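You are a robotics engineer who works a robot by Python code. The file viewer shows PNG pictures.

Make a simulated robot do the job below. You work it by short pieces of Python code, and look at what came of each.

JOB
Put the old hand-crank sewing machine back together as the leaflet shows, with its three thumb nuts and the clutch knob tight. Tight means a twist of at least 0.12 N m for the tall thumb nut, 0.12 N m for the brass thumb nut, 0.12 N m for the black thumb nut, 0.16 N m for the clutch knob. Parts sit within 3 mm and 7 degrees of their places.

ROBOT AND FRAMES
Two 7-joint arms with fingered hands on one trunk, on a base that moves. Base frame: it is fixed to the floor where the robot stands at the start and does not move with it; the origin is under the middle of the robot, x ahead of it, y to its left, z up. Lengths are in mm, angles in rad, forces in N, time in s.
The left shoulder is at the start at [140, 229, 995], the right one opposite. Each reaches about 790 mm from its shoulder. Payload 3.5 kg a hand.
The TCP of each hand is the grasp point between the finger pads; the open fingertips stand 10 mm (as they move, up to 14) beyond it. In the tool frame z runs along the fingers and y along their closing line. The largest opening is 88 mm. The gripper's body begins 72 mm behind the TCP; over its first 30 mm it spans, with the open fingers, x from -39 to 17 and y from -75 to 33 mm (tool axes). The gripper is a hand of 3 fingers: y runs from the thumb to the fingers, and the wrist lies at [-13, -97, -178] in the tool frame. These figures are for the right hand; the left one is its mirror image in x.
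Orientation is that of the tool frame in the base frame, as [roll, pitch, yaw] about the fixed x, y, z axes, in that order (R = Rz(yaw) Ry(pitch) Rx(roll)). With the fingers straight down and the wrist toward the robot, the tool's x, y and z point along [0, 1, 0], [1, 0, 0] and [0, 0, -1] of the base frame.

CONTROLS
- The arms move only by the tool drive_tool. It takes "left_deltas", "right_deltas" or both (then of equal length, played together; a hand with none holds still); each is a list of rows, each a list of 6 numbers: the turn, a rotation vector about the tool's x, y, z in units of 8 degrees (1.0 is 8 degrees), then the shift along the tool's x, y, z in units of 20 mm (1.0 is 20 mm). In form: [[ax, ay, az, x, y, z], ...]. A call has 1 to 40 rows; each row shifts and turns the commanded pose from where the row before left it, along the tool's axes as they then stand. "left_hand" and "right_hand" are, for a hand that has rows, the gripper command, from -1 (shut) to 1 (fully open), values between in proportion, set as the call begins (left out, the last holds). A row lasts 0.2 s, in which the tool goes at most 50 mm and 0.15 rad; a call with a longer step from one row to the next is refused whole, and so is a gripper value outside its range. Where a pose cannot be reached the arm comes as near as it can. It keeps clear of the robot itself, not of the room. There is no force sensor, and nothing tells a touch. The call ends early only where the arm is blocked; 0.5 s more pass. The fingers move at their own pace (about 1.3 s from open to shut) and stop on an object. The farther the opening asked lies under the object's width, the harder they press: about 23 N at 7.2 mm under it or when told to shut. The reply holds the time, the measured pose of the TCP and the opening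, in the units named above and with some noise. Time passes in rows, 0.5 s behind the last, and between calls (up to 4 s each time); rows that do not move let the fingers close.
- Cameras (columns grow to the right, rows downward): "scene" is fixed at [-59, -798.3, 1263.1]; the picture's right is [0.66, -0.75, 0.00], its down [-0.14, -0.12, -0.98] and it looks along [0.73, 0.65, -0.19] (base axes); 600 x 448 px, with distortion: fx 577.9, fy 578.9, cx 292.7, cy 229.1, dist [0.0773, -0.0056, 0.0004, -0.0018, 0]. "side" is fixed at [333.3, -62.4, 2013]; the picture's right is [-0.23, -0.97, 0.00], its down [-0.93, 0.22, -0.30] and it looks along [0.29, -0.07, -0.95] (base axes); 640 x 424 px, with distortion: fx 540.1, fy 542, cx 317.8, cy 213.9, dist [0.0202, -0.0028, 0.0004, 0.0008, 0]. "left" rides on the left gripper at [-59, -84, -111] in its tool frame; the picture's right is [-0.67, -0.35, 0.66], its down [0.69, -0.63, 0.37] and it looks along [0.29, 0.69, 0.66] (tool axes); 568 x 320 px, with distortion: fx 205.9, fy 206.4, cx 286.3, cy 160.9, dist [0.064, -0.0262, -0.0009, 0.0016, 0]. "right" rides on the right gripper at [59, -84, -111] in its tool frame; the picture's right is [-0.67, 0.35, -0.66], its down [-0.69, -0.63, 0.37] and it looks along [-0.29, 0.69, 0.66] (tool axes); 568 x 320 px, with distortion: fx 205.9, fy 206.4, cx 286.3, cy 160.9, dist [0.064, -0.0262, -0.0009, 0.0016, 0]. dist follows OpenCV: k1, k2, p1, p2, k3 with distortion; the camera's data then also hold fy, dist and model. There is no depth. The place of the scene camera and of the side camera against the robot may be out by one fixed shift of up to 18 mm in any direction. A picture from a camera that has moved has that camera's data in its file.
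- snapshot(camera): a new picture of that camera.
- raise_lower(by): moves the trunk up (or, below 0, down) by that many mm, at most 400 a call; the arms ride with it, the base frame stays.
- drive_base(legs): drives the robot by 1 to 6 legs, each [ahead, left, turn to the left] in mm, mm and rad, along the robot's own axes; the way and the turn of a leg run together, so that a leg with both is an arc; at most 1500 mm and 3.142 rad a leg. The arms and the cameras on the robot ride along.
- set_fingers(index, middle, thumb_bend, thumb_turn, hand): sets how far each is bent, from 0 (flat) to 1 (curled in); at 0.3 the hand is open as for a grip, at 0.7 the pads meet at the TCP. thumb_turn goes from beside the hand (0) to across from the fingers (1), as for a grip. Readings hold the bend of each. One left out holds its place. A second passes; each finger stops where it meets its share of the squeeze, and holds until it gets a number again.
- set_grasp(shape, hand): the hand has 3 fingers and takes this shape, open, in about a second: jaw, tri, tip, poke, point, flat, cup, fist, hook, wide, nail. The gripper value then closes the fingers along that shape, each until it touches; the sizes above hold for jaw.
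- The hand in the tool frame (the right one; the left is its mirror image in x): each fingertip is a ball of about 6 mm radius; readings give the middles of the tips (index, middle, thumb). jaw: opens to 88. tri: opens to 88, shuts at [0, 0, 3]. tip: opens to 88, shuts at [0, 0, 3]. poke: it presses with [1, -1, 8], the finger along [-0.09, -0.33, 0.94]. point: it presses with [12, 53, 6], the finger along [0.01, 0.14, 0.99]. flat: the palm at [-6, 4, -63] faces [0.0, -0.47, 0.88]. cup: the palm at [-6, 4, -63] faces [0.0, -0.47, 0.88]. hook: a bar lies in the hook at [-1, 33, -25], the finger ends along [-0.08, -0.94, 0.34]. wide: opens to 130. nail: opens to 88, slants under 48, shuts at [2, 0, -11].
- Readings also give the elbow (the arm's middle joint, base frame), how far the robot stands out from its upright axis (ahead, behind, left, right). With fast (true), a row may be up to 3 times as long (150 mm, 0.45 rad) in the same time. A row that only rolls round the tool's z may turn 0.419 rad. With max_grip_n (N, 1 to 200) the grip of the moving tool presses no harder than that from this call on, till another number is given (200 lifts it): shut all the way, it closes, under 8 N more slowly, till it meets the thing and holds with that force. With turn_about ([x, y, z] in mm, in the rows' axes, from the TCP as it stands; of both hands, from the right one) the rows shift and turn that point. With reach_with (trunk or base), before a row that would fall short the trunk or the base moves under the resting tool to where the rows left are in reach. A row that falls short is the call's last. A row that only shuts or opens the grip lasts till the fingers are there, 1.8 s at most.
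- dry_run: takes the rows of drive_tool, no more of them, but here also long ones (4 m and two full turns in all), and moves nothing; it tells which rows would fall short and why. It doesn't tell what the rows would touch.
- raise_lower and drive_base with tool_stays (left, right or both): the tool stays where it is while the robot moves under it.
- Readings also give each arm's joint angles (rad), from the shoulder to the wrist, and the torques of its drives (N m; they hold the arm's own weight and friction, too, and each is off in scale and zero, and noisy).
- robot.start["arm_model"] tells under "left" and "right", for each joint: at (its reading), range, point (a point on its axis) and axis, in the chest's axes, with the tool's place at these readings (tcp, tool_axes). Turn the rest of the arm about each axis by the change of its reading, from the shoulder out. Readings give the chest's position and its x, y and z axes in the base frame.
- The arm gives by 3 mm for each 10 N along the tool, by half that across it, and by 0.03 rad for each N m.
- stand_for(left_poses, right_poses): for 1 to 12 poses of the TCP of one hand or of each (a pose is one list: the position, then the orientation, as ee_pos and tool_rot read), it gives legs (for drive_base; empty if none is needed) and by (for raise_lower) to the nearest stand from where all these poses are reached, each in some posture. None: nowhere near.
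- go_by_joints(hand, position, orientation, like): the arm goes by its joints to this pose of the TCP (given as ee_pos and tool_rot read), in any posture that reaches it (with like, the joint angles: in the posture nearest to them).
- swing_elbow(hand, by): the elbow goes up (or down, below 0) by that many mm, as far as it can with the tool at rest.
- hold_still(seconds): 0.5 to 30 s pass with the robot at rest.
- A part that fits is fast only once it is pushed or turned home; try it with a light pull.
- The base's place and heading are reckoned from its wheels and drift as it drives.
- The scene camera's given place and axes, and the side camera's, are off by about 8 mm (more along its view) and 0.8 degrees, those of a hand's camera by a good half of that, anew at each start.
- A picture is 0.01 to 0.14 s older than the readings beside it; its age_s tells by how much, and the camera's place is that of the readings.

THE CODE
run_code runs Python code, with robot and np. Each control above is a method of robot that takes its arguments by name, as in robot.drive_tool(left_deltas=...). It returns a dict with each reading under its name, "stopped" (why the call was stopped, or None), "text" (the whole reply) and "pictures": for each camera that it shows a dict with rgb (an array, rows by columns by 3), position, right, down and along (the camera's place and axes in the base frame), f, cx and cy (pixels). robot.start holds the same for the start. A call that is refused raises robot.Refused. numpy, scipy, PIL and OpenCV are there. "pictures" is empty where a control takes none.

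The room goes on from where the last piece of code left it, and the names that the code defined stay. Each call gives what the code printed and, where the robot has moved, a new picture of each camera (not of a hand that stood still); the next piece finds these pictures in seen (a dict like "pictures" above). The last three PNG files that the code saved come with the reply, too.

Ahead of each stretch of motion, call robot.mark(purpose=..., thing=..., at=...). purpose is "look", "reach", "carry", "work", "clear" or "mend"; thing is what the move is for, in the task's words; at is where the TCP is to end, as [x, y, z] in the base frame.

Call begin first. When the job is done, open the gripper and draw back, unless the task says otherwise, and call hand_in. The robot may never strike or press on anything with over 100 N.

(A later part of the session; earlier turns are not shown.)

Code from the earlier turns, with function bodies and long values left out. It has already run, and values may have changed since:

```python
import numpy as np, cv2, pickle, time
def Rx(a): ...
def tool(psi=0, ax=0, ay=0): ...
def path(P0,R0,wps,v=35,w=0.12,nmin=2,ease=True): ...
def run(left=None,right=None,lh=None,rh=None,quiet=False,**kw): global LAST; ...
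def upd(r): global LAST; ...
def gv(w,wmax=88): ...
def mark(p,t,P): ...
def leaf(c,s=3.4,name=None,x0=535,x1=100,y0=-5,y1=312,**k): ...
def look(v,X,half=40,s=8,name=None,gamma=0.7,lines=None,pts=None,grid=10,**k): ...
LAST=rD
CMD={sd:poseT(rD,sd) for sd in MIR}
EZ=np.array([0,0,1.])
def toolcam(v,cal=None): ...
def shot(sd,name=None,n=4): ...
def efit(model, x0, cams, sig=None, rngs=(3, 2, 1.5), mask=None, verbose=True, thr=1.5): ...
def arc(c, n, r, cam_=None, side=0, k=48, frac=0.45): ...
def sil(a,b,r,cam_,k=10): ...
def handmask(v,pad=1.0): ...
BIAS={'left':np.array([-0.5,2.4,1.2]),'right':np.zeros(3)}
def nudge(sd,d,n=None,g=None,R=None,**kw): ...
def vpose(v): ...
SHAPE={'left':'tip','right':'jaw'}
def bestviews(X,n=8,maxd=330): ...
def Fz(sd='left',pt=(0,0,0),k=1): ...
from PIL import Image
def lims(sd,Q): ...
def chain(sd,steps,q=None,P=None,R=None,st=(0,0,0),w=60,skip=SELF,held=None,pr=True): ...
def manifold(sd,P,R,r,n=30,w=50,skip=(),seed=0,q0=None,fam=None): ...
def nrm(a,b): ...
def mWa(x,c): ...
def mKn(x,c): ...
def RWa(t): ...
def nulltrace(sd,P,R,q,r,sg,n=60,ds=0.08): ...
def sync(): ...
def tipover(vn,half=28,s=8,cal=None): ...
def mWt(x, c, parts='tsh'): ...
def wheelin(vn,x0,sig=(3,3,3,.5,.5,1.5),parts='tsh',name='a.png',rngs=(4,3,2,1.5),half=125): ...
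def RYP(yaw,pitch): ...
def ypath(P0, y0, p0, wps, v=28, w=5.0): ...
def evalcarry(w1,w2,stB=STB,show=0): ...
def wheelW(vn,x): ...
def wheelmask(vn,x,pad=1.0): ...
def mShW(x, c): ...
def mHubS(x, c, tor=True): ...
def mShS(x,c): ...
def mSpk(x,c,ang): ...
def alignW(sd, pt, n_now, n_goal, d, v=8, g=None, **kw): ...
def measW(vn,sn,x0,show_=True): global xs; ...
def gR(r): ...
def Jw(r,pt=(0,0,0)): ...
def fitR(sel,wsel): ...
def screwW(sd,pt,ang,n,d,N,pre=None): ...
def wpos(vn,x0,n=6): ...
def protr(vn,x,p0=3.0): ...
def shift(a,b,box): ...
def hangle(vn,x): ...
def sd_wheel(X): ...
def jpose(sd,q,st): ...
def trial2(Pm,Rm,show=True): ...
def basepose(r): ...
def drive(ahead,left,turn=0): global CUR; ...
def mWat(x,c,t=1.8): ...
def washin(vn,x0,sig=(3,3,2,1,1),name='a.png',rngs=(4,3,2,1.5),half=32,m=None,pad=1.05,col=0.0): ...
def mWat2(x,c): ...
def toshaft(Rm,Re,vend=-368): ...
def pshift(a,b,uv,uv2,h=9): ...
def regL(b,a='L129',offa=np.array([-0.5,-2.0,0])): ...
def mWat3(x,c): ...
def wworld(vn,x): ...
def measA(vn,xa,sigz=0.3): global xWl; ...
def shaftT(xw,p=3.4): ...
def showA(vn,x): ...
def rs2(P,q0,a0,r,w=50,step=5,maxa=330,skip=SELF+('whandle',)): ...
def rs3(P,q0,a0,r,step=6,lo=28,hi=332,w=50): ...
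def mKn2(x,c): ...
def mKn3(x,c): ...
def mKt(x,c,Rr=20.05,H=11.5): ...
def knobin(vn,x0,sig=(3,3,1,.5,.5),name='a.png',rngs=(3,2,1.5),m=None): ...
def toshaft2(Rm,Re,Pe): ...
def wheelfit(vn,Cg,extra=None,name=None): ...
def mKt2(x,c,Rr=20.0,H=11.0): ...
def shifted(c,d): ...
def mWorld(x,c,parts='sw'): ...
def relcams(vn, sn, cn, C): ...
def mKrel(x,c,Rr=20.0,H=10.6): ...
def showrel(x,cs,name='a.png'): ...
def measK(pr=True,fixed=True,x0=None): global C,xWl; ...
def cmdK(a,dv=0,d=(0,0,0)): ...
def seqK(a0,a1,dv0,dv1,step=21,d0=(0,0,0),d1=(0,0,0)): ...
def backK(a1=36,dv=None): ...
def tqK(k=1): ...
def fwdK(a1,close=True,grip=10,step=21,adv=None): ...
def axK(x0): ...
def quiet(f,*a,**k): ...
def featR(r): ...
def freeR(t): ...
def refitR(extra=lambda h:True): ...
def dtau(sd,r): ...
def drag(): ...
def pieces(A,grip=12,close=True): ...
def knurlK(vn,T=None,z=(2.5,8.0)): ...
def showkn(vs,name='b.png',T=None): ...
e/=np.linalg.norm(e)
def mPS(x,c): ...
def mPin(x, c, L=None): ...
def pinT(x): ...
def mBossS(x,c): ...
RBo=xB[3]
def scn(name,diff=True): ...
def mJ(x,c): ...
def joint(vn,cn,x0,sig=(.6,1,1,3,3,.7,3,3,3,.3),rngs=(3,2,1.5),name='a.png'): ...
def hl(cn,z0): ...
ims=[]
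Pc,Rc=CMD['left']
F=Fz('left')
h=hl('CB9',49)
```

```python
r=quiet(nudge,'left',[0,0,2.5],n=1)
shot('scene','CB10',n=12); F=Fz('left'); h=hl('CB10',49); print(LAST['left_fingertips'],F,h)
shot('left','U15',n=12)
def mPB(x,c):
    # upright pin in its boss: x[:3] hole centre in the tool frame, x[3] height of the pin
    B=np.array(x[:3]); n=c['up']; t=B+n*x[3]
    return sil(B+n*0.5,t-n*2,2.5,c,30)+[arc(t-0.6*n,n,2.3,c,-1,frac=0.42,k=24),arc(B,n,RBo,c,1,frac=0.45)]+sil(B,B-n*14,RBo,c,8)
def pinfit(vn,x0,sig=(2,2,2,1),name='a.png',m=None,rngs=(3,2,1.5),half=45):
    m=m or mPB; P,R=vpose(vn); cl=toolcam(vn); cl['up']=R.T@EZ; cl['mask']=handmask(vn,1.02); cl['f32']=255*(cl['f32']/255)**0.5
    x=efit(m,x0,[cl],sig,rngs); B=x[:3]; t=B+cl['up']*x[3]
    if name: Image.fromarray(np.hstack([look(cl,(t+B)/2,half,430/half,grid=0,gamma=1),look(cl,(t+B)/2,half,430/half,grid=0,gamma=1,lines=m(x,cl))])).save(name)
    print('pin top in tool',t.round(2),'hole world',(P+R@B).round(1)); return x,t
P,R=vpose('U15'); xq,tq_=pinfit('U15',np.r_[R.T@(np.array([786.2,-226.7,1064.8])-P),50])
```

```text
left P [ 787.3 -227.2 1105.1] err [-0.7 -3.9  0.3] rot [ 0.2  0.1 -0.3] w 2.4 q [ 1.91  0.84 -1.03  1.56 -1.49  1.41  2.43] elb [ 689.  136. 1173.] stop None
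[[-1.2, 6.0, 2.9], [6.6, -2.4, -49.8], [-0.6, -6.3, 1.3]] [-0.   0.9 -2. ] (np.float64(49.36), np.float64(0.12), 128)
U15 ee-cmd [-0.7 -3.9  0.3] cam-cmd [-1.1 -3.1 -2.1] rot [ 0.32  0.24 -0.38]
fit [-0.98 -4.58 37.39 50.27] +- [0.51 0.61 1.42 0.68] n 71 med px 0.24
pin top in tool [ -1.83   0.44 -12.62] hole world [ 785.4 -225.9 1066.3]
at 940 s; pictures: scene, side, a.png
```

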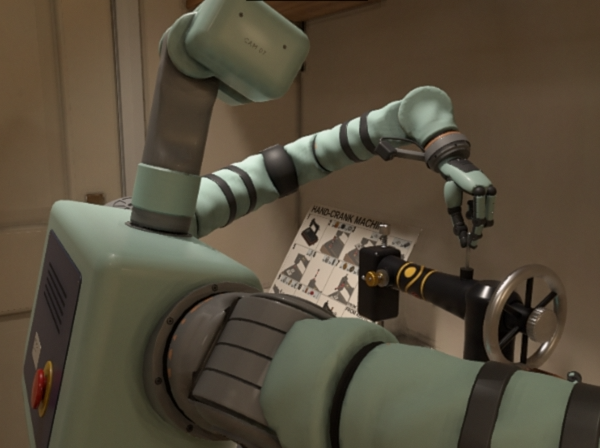

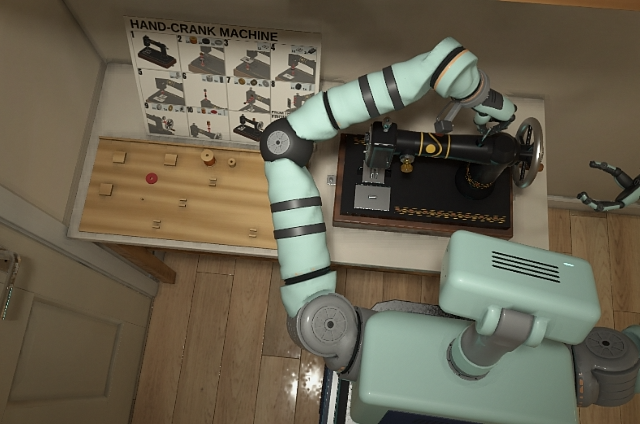

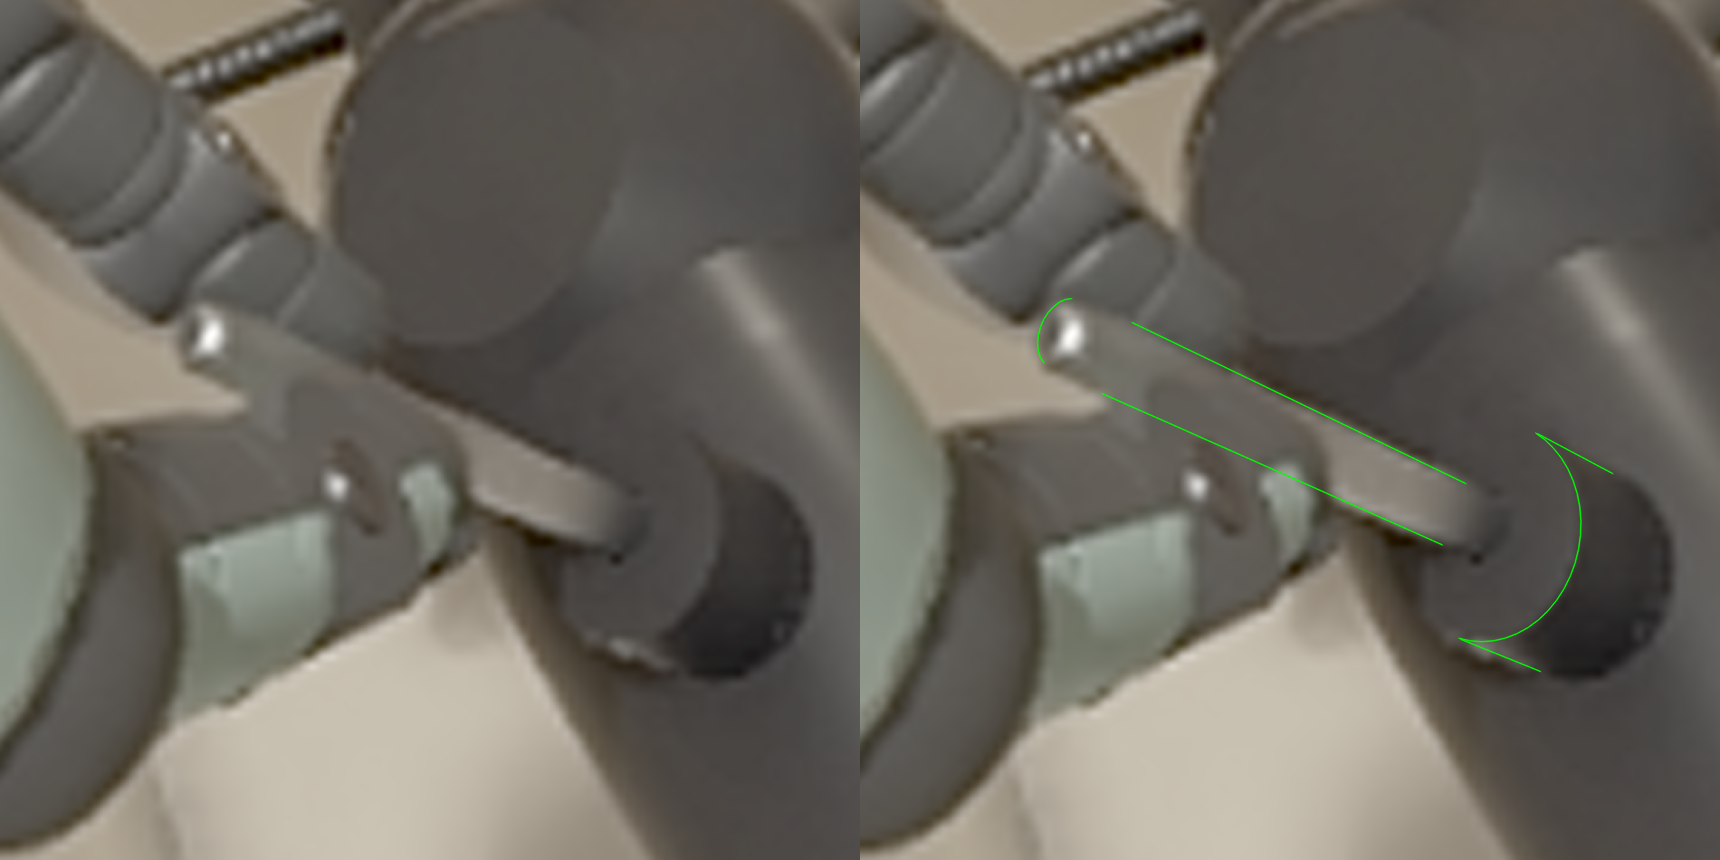

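```python
Pc,Rc=CMD['left']
r=quiet(run,left=[(Pc+np.array(d),Rc) for d in ([0,0,-0.5],[-0.3,0.2,2],[-0.7,0.4,14],[-0.8,0.5,25])],lh=gv(18),max_grip_n=40)
r=quiet(run,left=[CMD['left']],lh=-1,max_grip_n=200)
shot('left','U16',n=12); shot('scene','CB11',n=12); print(LAST['left_fingertips'],Fz('left'),hl('CB11',49))
P,R=vpose('U16'); xq,tq_=pinfit('U16',np.r_[R.T@(np.array([786.,-226.5,1065.3])-P),50],sig=(2,2,2,.5))
print('boss z in tool',xq[2])
```

```text
left P [ 784.8 -226.9 1129. ] err [-2.3 -4.1 -0.8] rot [ 0.2  0.1 -0.3] w 18.6 q [ 1.96  0.84 -1.02  1.52 -1.48  1.46  2.41] elb [ 688.  132. 1191.] stop None
left P [ 784.8 -226.6 1128.8] err [-2.3 -3.8 -1. ] rot [ 0.2  0.1 -0.3] w 0.0 q [ 1.96  0.84 -1.02  1.52 -1.48  1.46  2.41] elb [ 688.  130. 1189.] stop None
U16 ee-cmd [-2.3 -3.8 -1. ] cam-cmd [-0.9 -2.4 -1.8] rot [ 0.24  0.22 -0.31]
[[-2.0, 3.3, 2.8], [6.7, -2.2, -38.9], [-0.2, -5.5, 2.3]] [0.  0.1 0.2] (np.float64(49.3), np.float64(0.14), 115)
fit [ 1.17 -6.83 62.26 50.  ] +- [0.54 0.56 1.69 0.5 ] n 98 med px 0.13
pin top in tool [ 0.34 -1.77 12.52] hole world [ 785.7 -225.4 1065.8]
boss z in tool 62.26093770262884
at 944 s; pictures: scene, left, side, a.png
```

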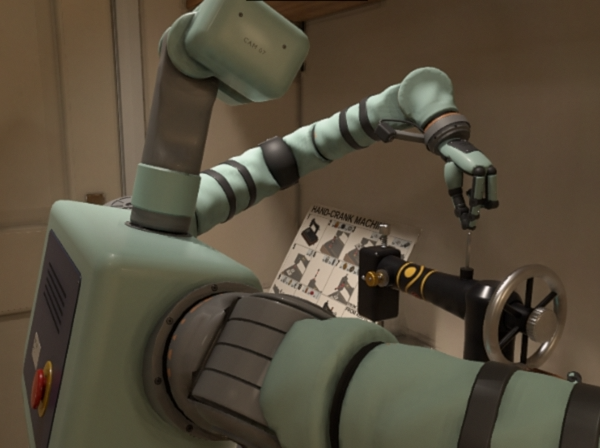

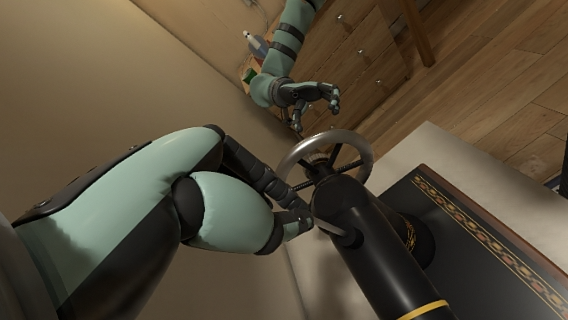

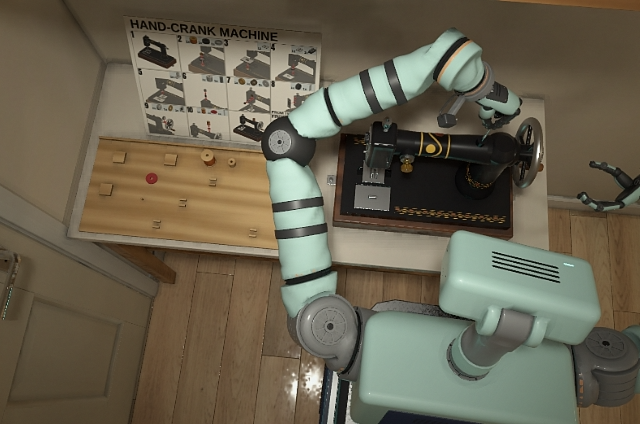

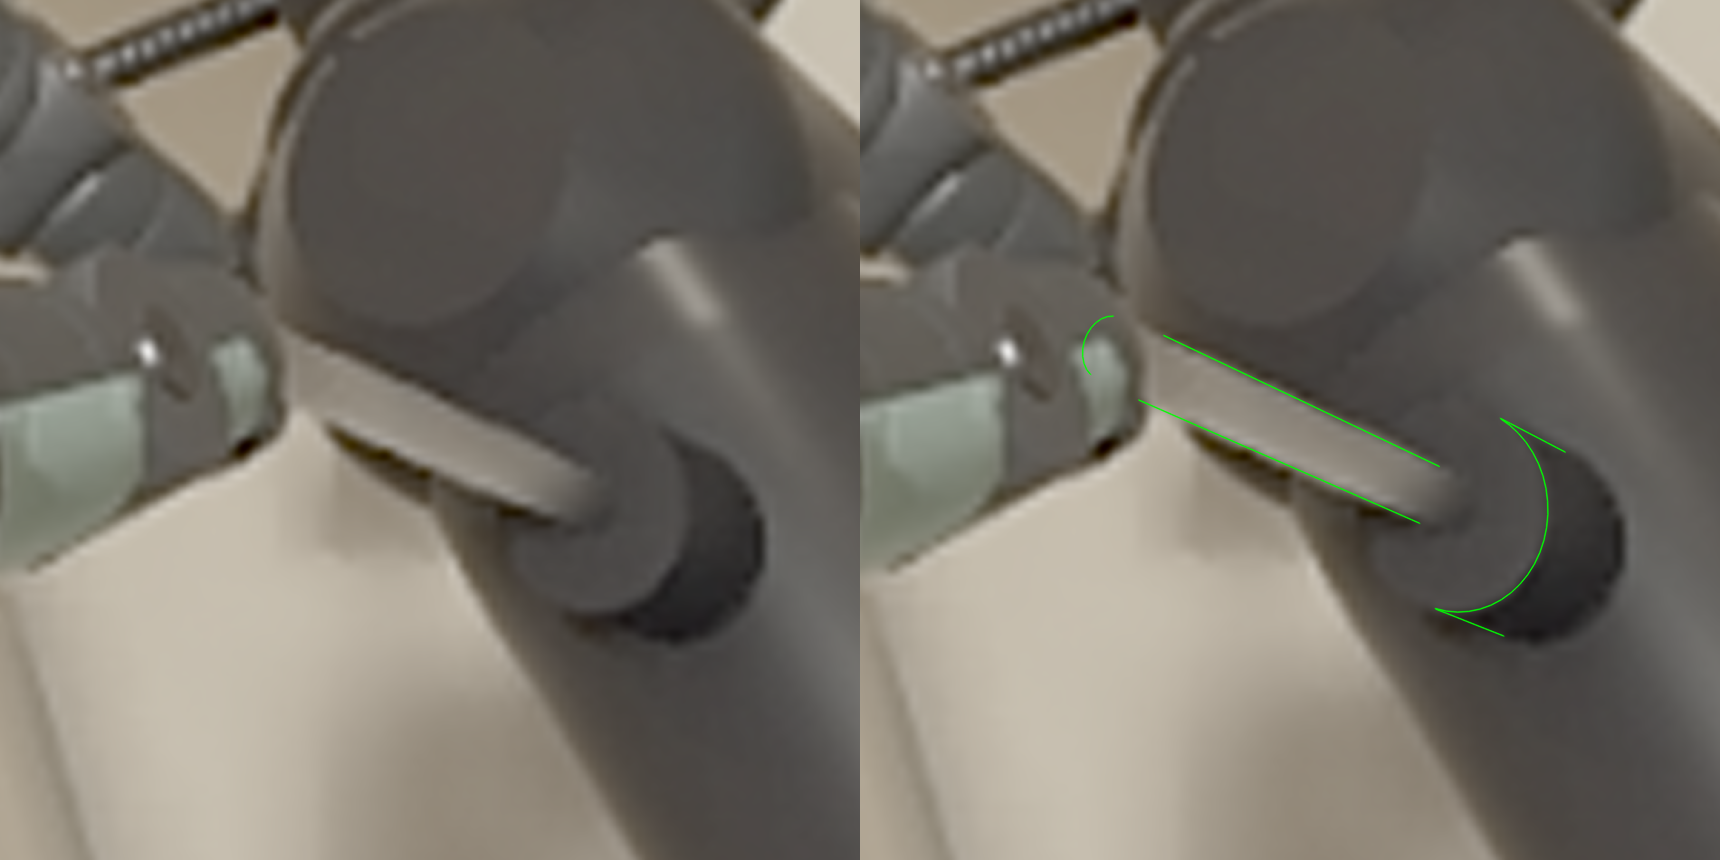

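```python
Pc,Rc=CMD['left']
r=quiet(run,left=[(Pc+np.array(d),Rc) for d in ([1.2,0.2,-3],[1.2,0.3,-6.5],[1.2,0.6,-10],[1.3,1.0,-13.5],[1.3,1.3,-17])])
shot('left','U17',n=12); shot('scene','CB12',n=12); print(LAST['left_fingertips'],Fz('left'))
P,R=vpose('U17'); xq,tq_=pinfit('U17',np.r_[R.T@(np.array([785.8,-226.,1065.5])-P),50],sig=(2,2,2,.1))
look(scn('CB12'),np.array([0,0,35.]),30,14,'b.png',grid=0,gamma=0.5,pts={'top':[0,0,50]})
```

```text
left P [ 787.8 -225.5 1112.4] err [-0.6 -4.  -0.4] rot [ 0.2  0.1 -0.3] w 0.0 q [ 1.92  0.84 -1.02  1.55 -1.48  1.43  2.41] elb [ 691.  136. 1180.] stop None
U17 ee-cmd [-0.6 -4.  -0.4] cam-cmd [-1.1 -2.3 -0.1] rot [ 0.28  0.36 -0.36]
[[-5.2, -18.2, -7.9], [7.7, 1.1, -44.8], [2.7, 11.6, -4.6]] [0.  0.3 0.2]
fit [-1.64 -3.35 45.67 50.  ] +- [0.56 0.67 1.71 0.1 ] n 85 med px 0.13
pin top in tool [-2.59  1.68 -4.07] hole world [ 785.1 -225.9 1066.8]
at 945 s; pictures: scene, left, side, a.png, b.png
```

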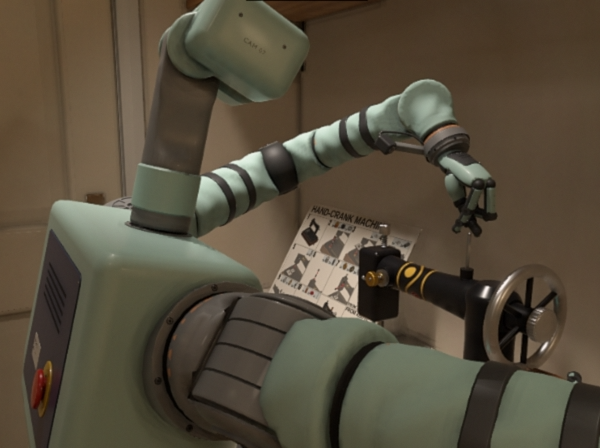

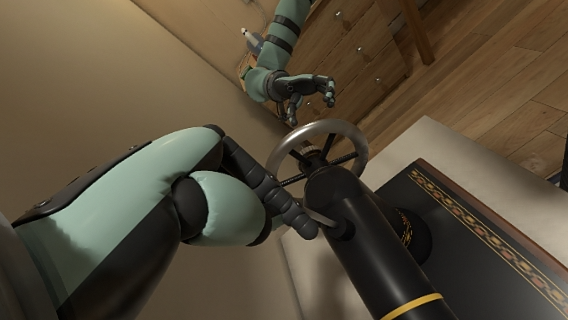

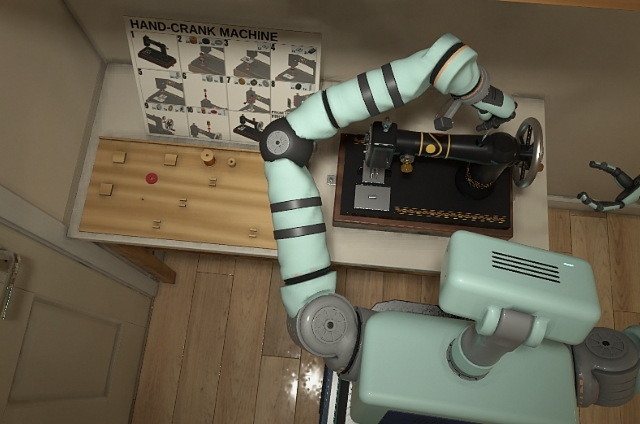

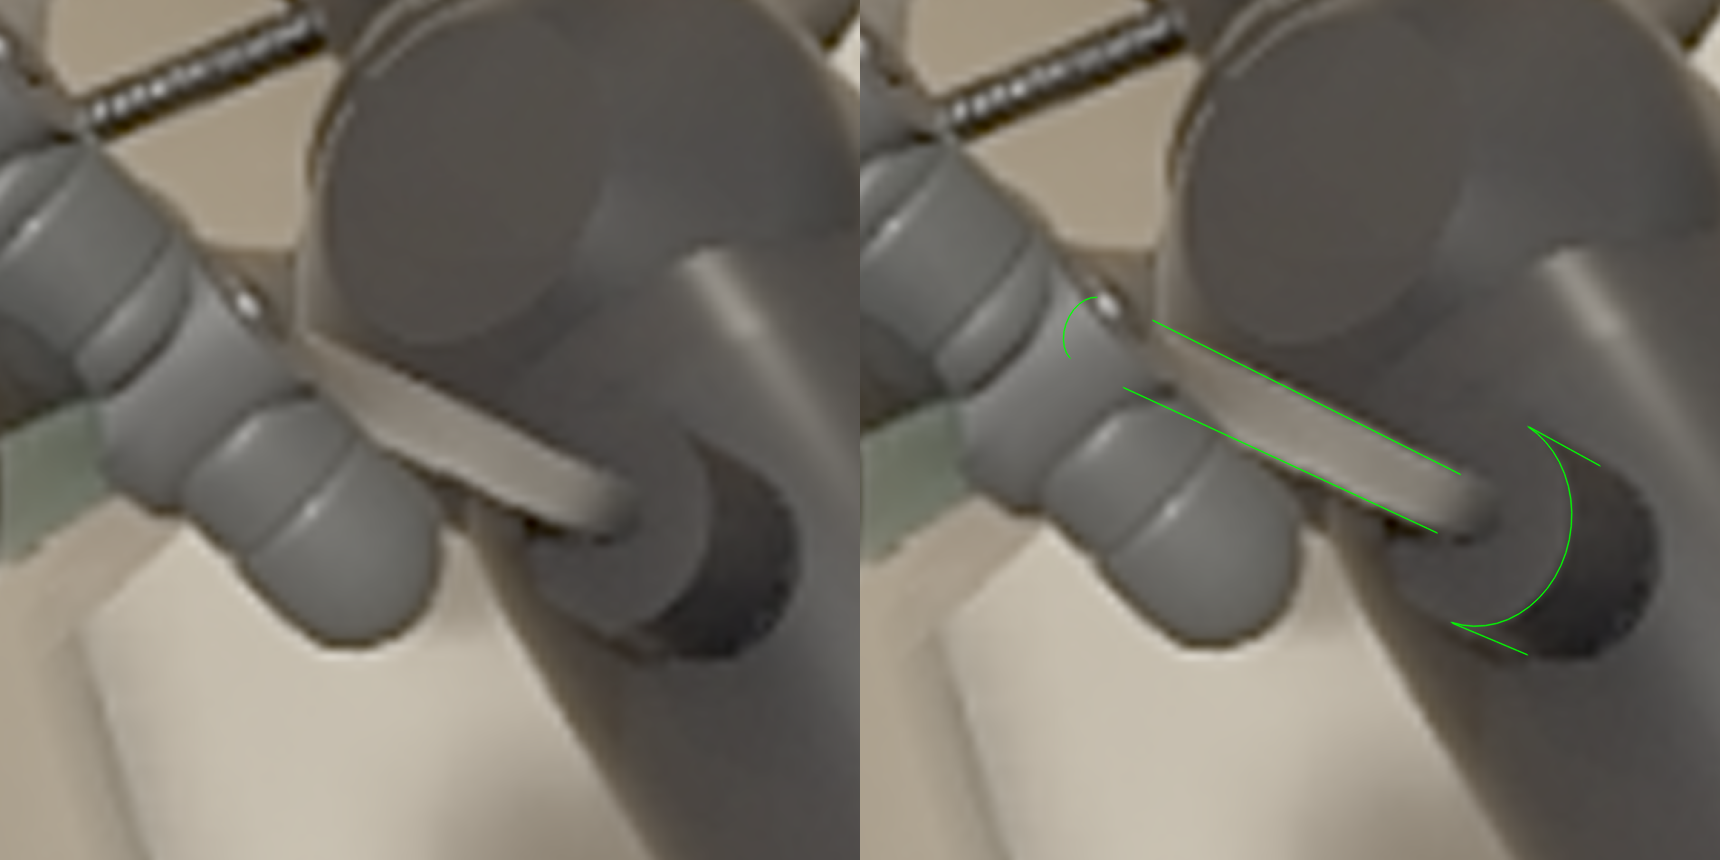

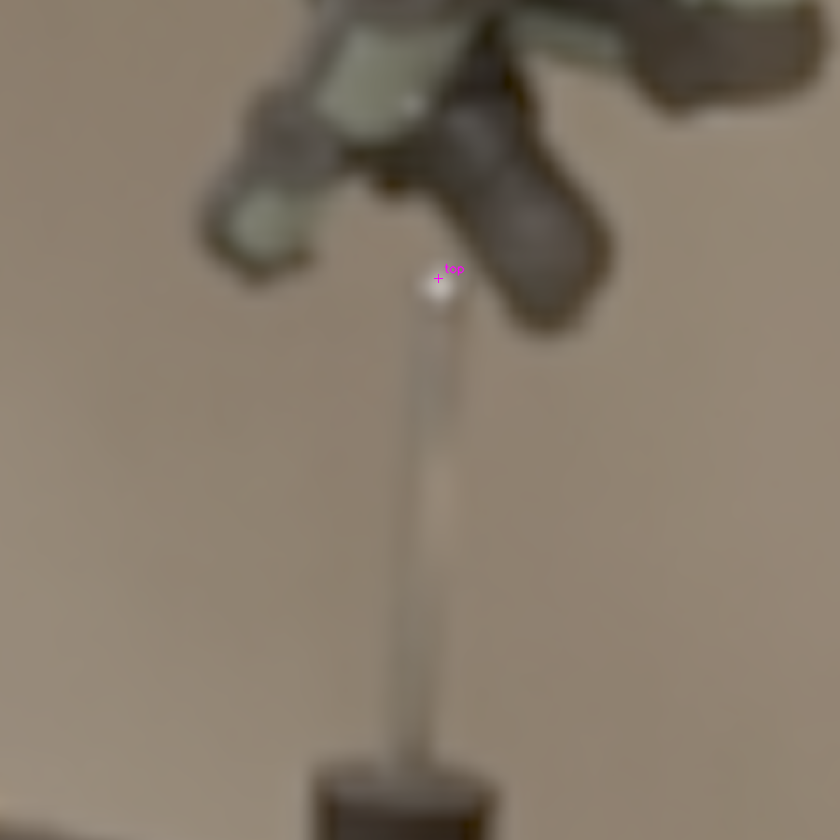

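```python
print(hl('CB12',49))
X=np.array([857,160,778.])+e*65
bv=bestviews(X,n=14,maxd=330); print(bv)
ims=[leaf(k,s=6,x0=215,x1=110,y0=10,y1=115,auto=True) for _,k,_,_ in bv[:6]]
Image.fromarray(np.vstack([np.hstack(ims[:3]),np.hstack(ims[3:6])])).save('a.png')
X=np.array([857,258,778.])+e*82; print(bestviews(X,n=14,maxd=330))
```

```text
(np.float64(49.34), np.float64(0.14), 118)
[(194, 'L98', -21, 37), (207, 'L95', -21, 44), (248, 'R9', -35, 22), (251, 'R10', -35, 21), (251, 'R11', -35, 21), (259, 'R12', -35, 25), (259, 'R13', -35, 25), (267, 'L16', -23, 12), (273, 'L15', -24, 14), (273, 'R8', -35, 30), (289, 'LA', -52, 57), (316, 'Q20', 26, 69), (320, 'Q16', 20, 63)]
[(171, 'L96', 12, 24), (171, 'L97', 12, 23), (189, 'L98', 16, 33), (201, 'L95', 17, 40), (239, 'R8', -11, 31), (252, 'LA', -13, 65), (253, 'L16', -1, 9), (257, 'L15', -2, 11)]
at 945 s; pictures: a.png
```

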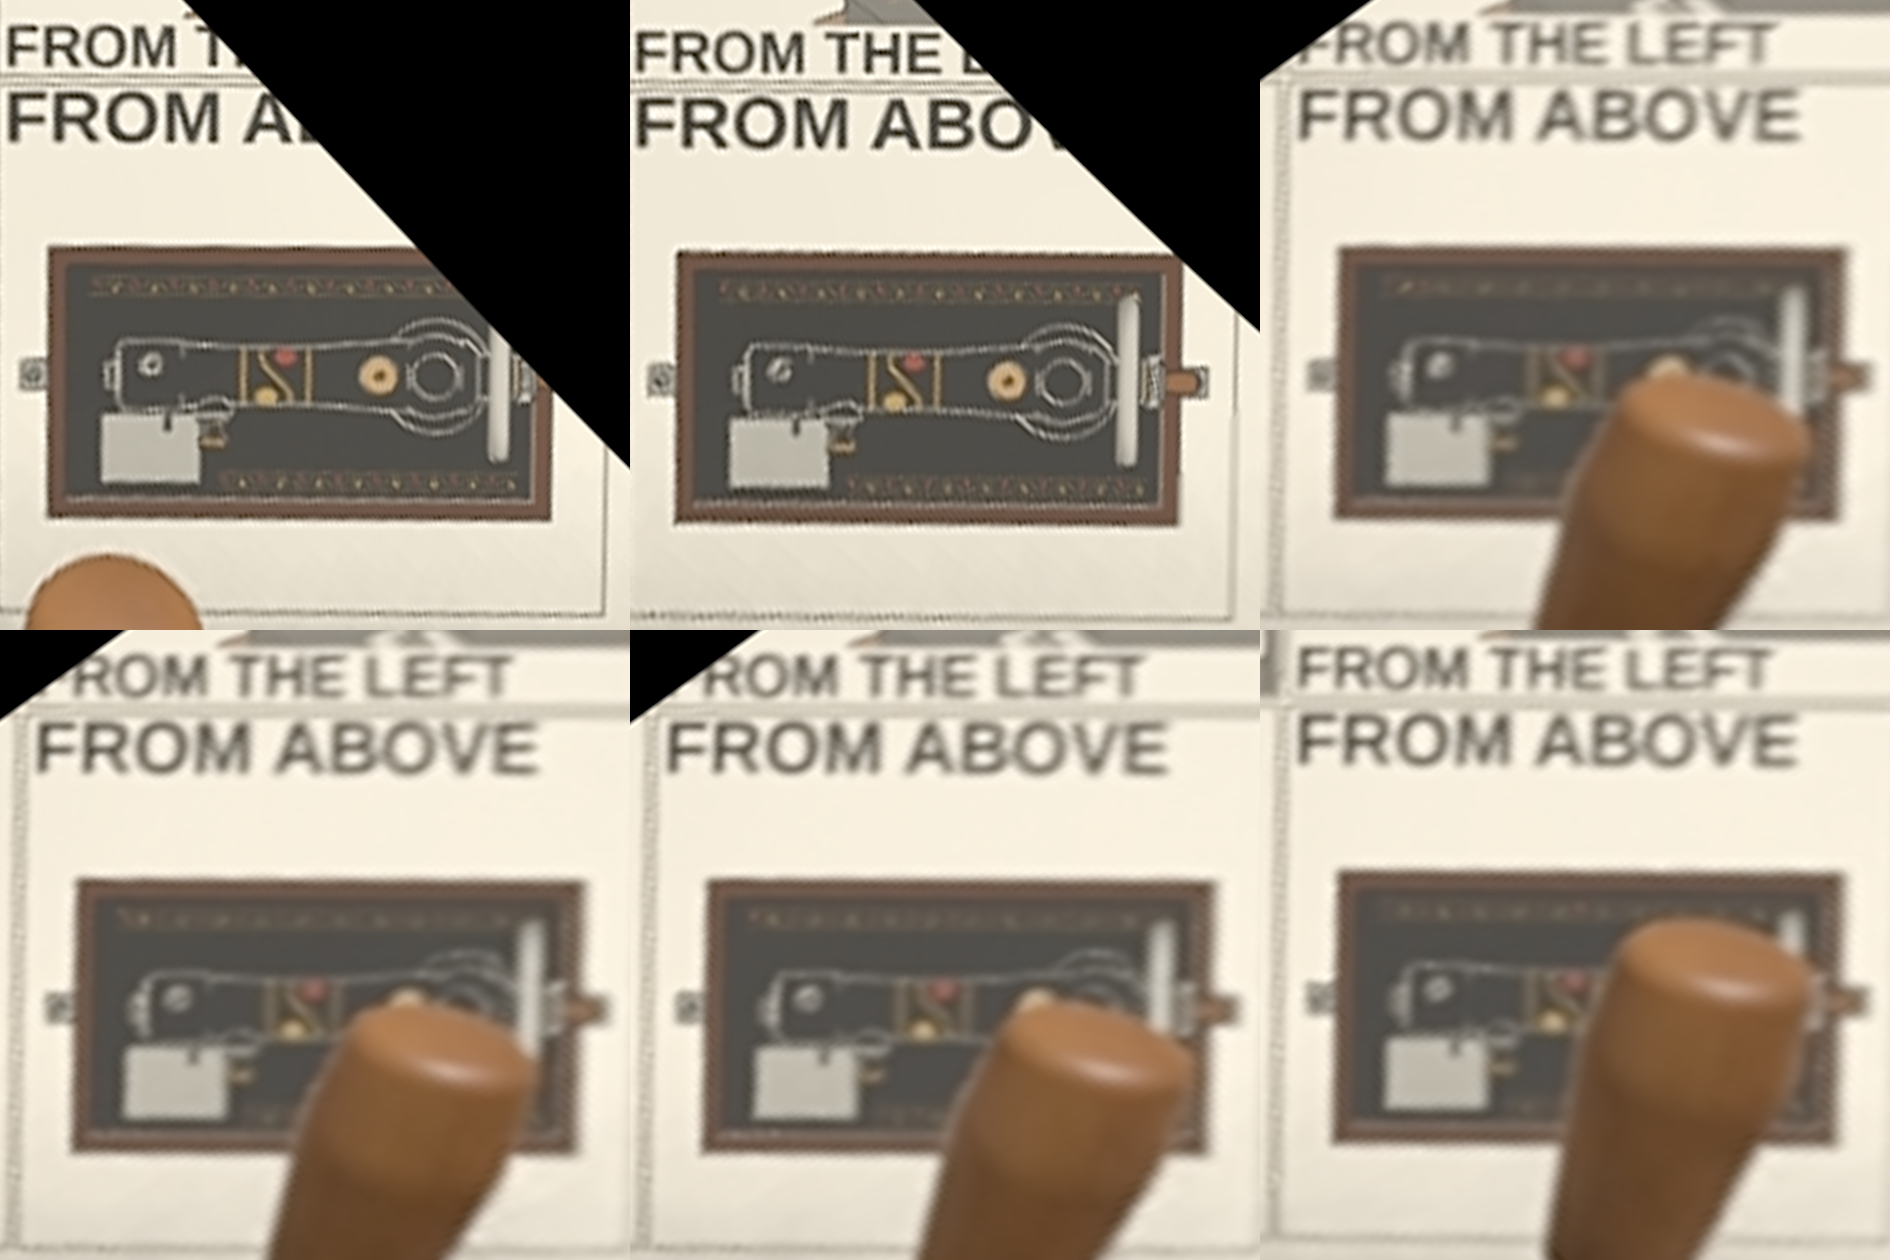

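```python
PINB=np.array([785.7,-226.0,1065.7]); BIAS['left']=np.array([-0.8,-3.2,-0.3])
mark('mend','spool pin',PINB+[0,0,58])
Pc,Rc=CMD['left']; RK=tool(-90)@Rx(-16)
Pk=PINB+[0,0,50+17]-RK@np.array([-1,-1,8.])-BIAS['left']
r=quiet(run,left=path(Pc,Rc,[(Pc+[0,0,16],Rc),(Pk,RK)],v=10,w=0.06),lh=gv(30),max_grip_n=60)
print(LAST['left_fingertips'])
r=upd(robot.set_grasp(shape='poke',hand='left')); SHAPE['left']='poke'; print(r['stopped'],r['left_fingertips'],r['left_bend'],r['left_width'])
shot('left','U18',n=12); shot('scene','CB13',n=12); print(Fz('left'),hl('CB13',49))
P,R=vpose('U18'); xq,tq_=pinfit('U18',np.r_[R.T@(PINB-P),50],sig=(2,2,2,.1),half=55)
look(scn('CB13'),np.array([0,0,55.]),40,11,'b.png',grid=0,gamma=0.5,pts={'top':[0,0,50],'ball':P+R@np.array(r['left_fingertips'][0])-PINB})
```

```text
left P [ 786.9 -224.6 1140.8] err [-0.6 -3.1 -0.2] rot [ 0.4 -0.1 -0.4] w 28.1 q [ 1.85  0.89 -0.91  1.59 -1.43  1.32  2.44] elb [ 686.  153. 1164.] stop None
[[-0.2, 20.8, 4.3], [8.1, -3.5, -39.4], [0.0, -21.1, 2.6]]
None [[-0.2, 4.1, 3.7], [8.0, -2.4, -35.5], [-9.9, 1.2, -30.8]] [0.67, 0.89, 1.0, 0.92] 0.2
U18 ee-cmd [-0.5 -3.  -0.3] cam-cmd [-1.5 -1.5  0. ] rot [ 0.4   0.09 -0.34]
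[ 0.  -0.4 -0.2] (np.float64(49.36), np.float64(0.08), 127)
fit [ -0.28 -18.39  74.05  49.99] +- [0.52 0.46 1.79 0.1 ] n 108 med px 0.21
pin top in tool [-0.36 -4.95 25.91] hole world [ 786.1 -226.  1064.6]
at 948 s; pictures: scene, left, side, a.png, b.png
```

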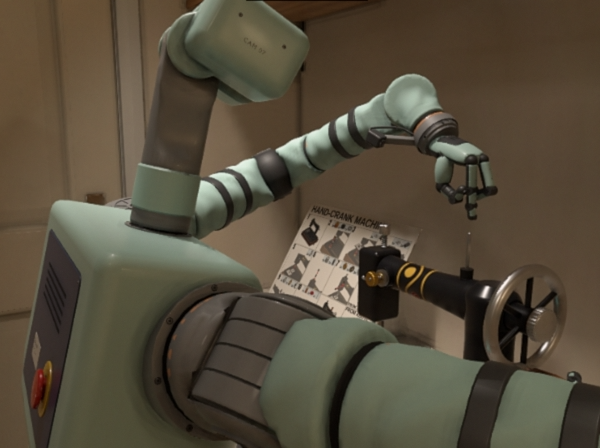

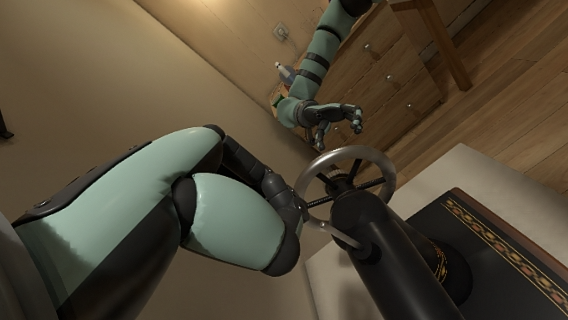

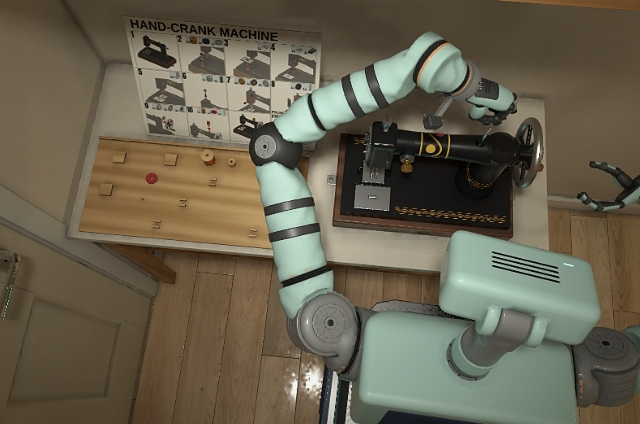

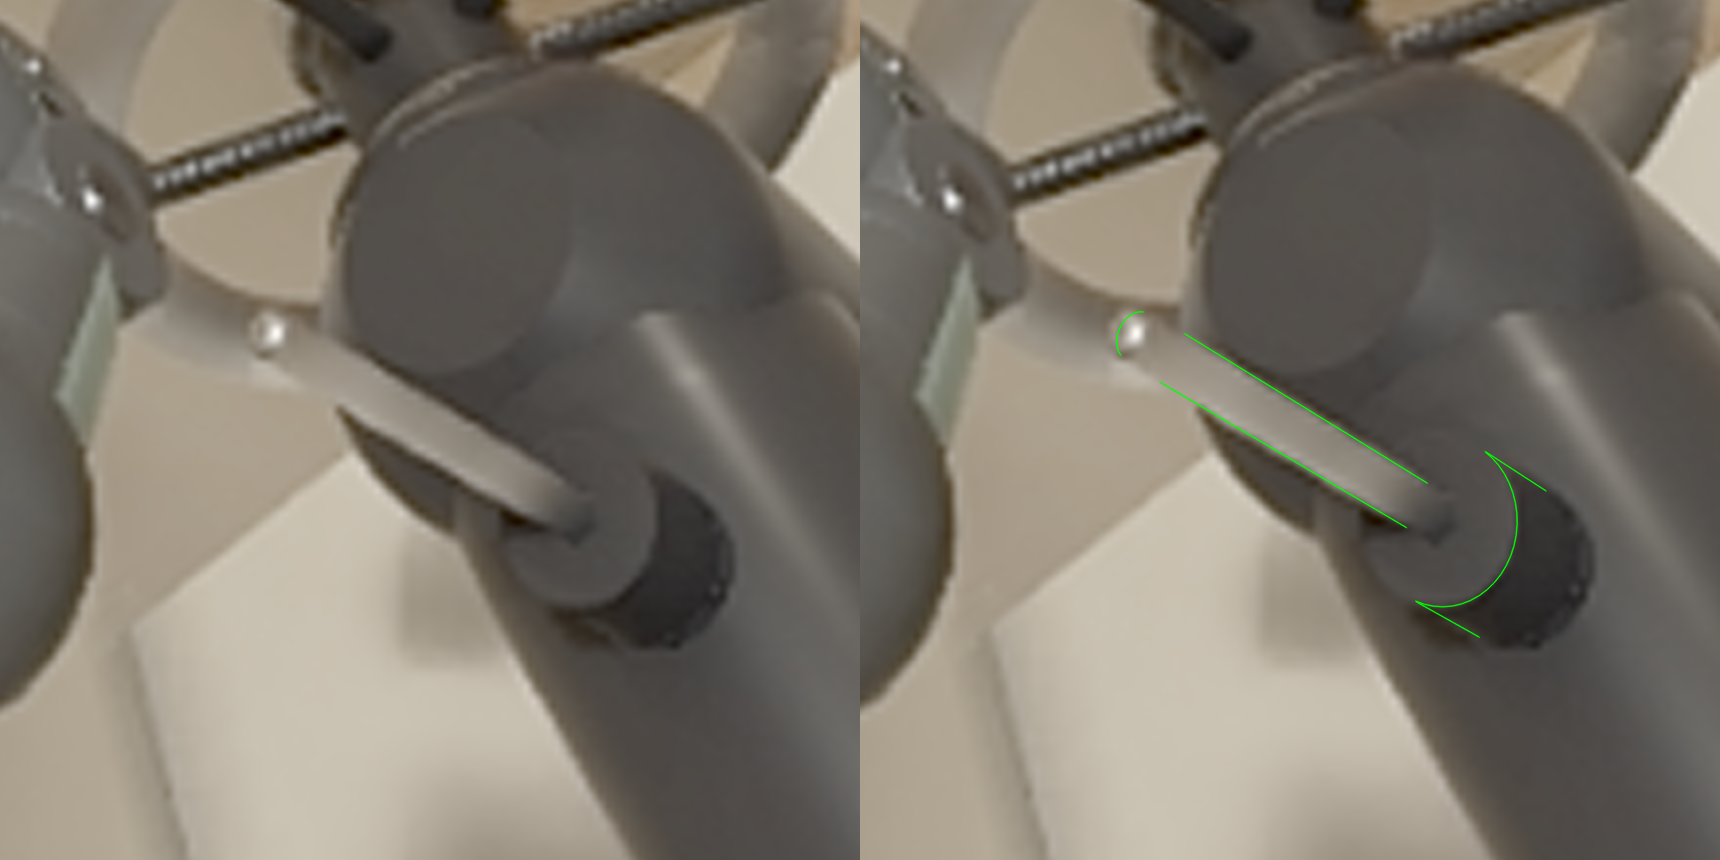

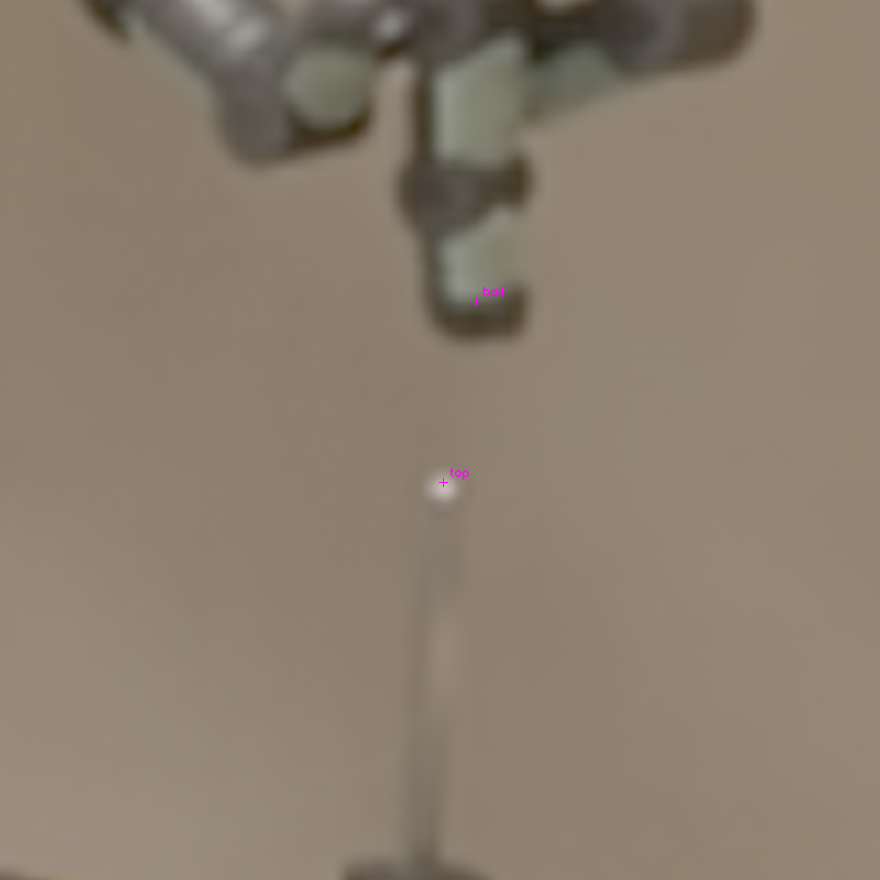

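```python
P,R=vpose('U18'); dW=R@(np.array(LAST['left_fingertips'][0])-tq_); print('ball-top',dW.round(1))
mark('work','spool pin',PINB+[0,0,58])
Pc,Rc=CMD['left']; d=-dW+[0,0,5.0]
r=quiet(run,left=path(Pc,Rc,[(Pc+d*[1,1,0.5],Rc),(Pc+d,Rc)],v=7))
shot('left','U19',n=12); shot('scene','CB14',n=12); print(LAST['left_fingertips'],Fz('left'),hl('CB14',49))
P,R=vpose('U19'); xq,tq_=pinfit('U19',np.r_[R.T@(PINB-P),50],sig=(2,2,2,.1),half=55)
print('ball-top',(R@(np.array(LAST['left_fingertips'][0])-tq_)).round(1))
look(scn('CB14'),np.array([0,0,55.]),25,18,'b.png',grid=0,gamma=0.5,pts={'top':[0,0,50],'ball':P+R@np.array(LAST['left_fingertips'][0])-PINB})
```

```text
ball-top [ 0.2 -2.7 23.8]
left P [ 786.3 -220.7 1123.7] err [-1.  -1.9  1.6] rot [ 0.4 -0.1 -0.4] w 0.2 q [ 1.81  0.9  -0.92  1.64 -1.43  1.28  2.45] elb [ 684.  156. 1157.] stop None
U19 ee-cmd [-1.  -1.9  1.6] cam-cmd [-0.4 -2.6  0.7] rot [ 0.39 -0.09 -0.4 ]
[[-1.9, -0.1, 1.9], [7.9, -2.4, -39.6], [-4.7, -1.0, -34.0]] [-0.1  1.2  2.6] (np.float64(48.88), np.float64(0.37), 81)
fit [ -1.07 -11.27  55.55  50.  ] +- [0.55 0.57 1.73 0.1 ] n 94 med px 0.13
pin top in tool [-0.99  2.18  7.39] hole world [ 785.6 -225.1 1066.8]
ball-top [-0.9  3.7  4.7]
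at 949 s; pictures: scene, left, side, a.png, b.png
```

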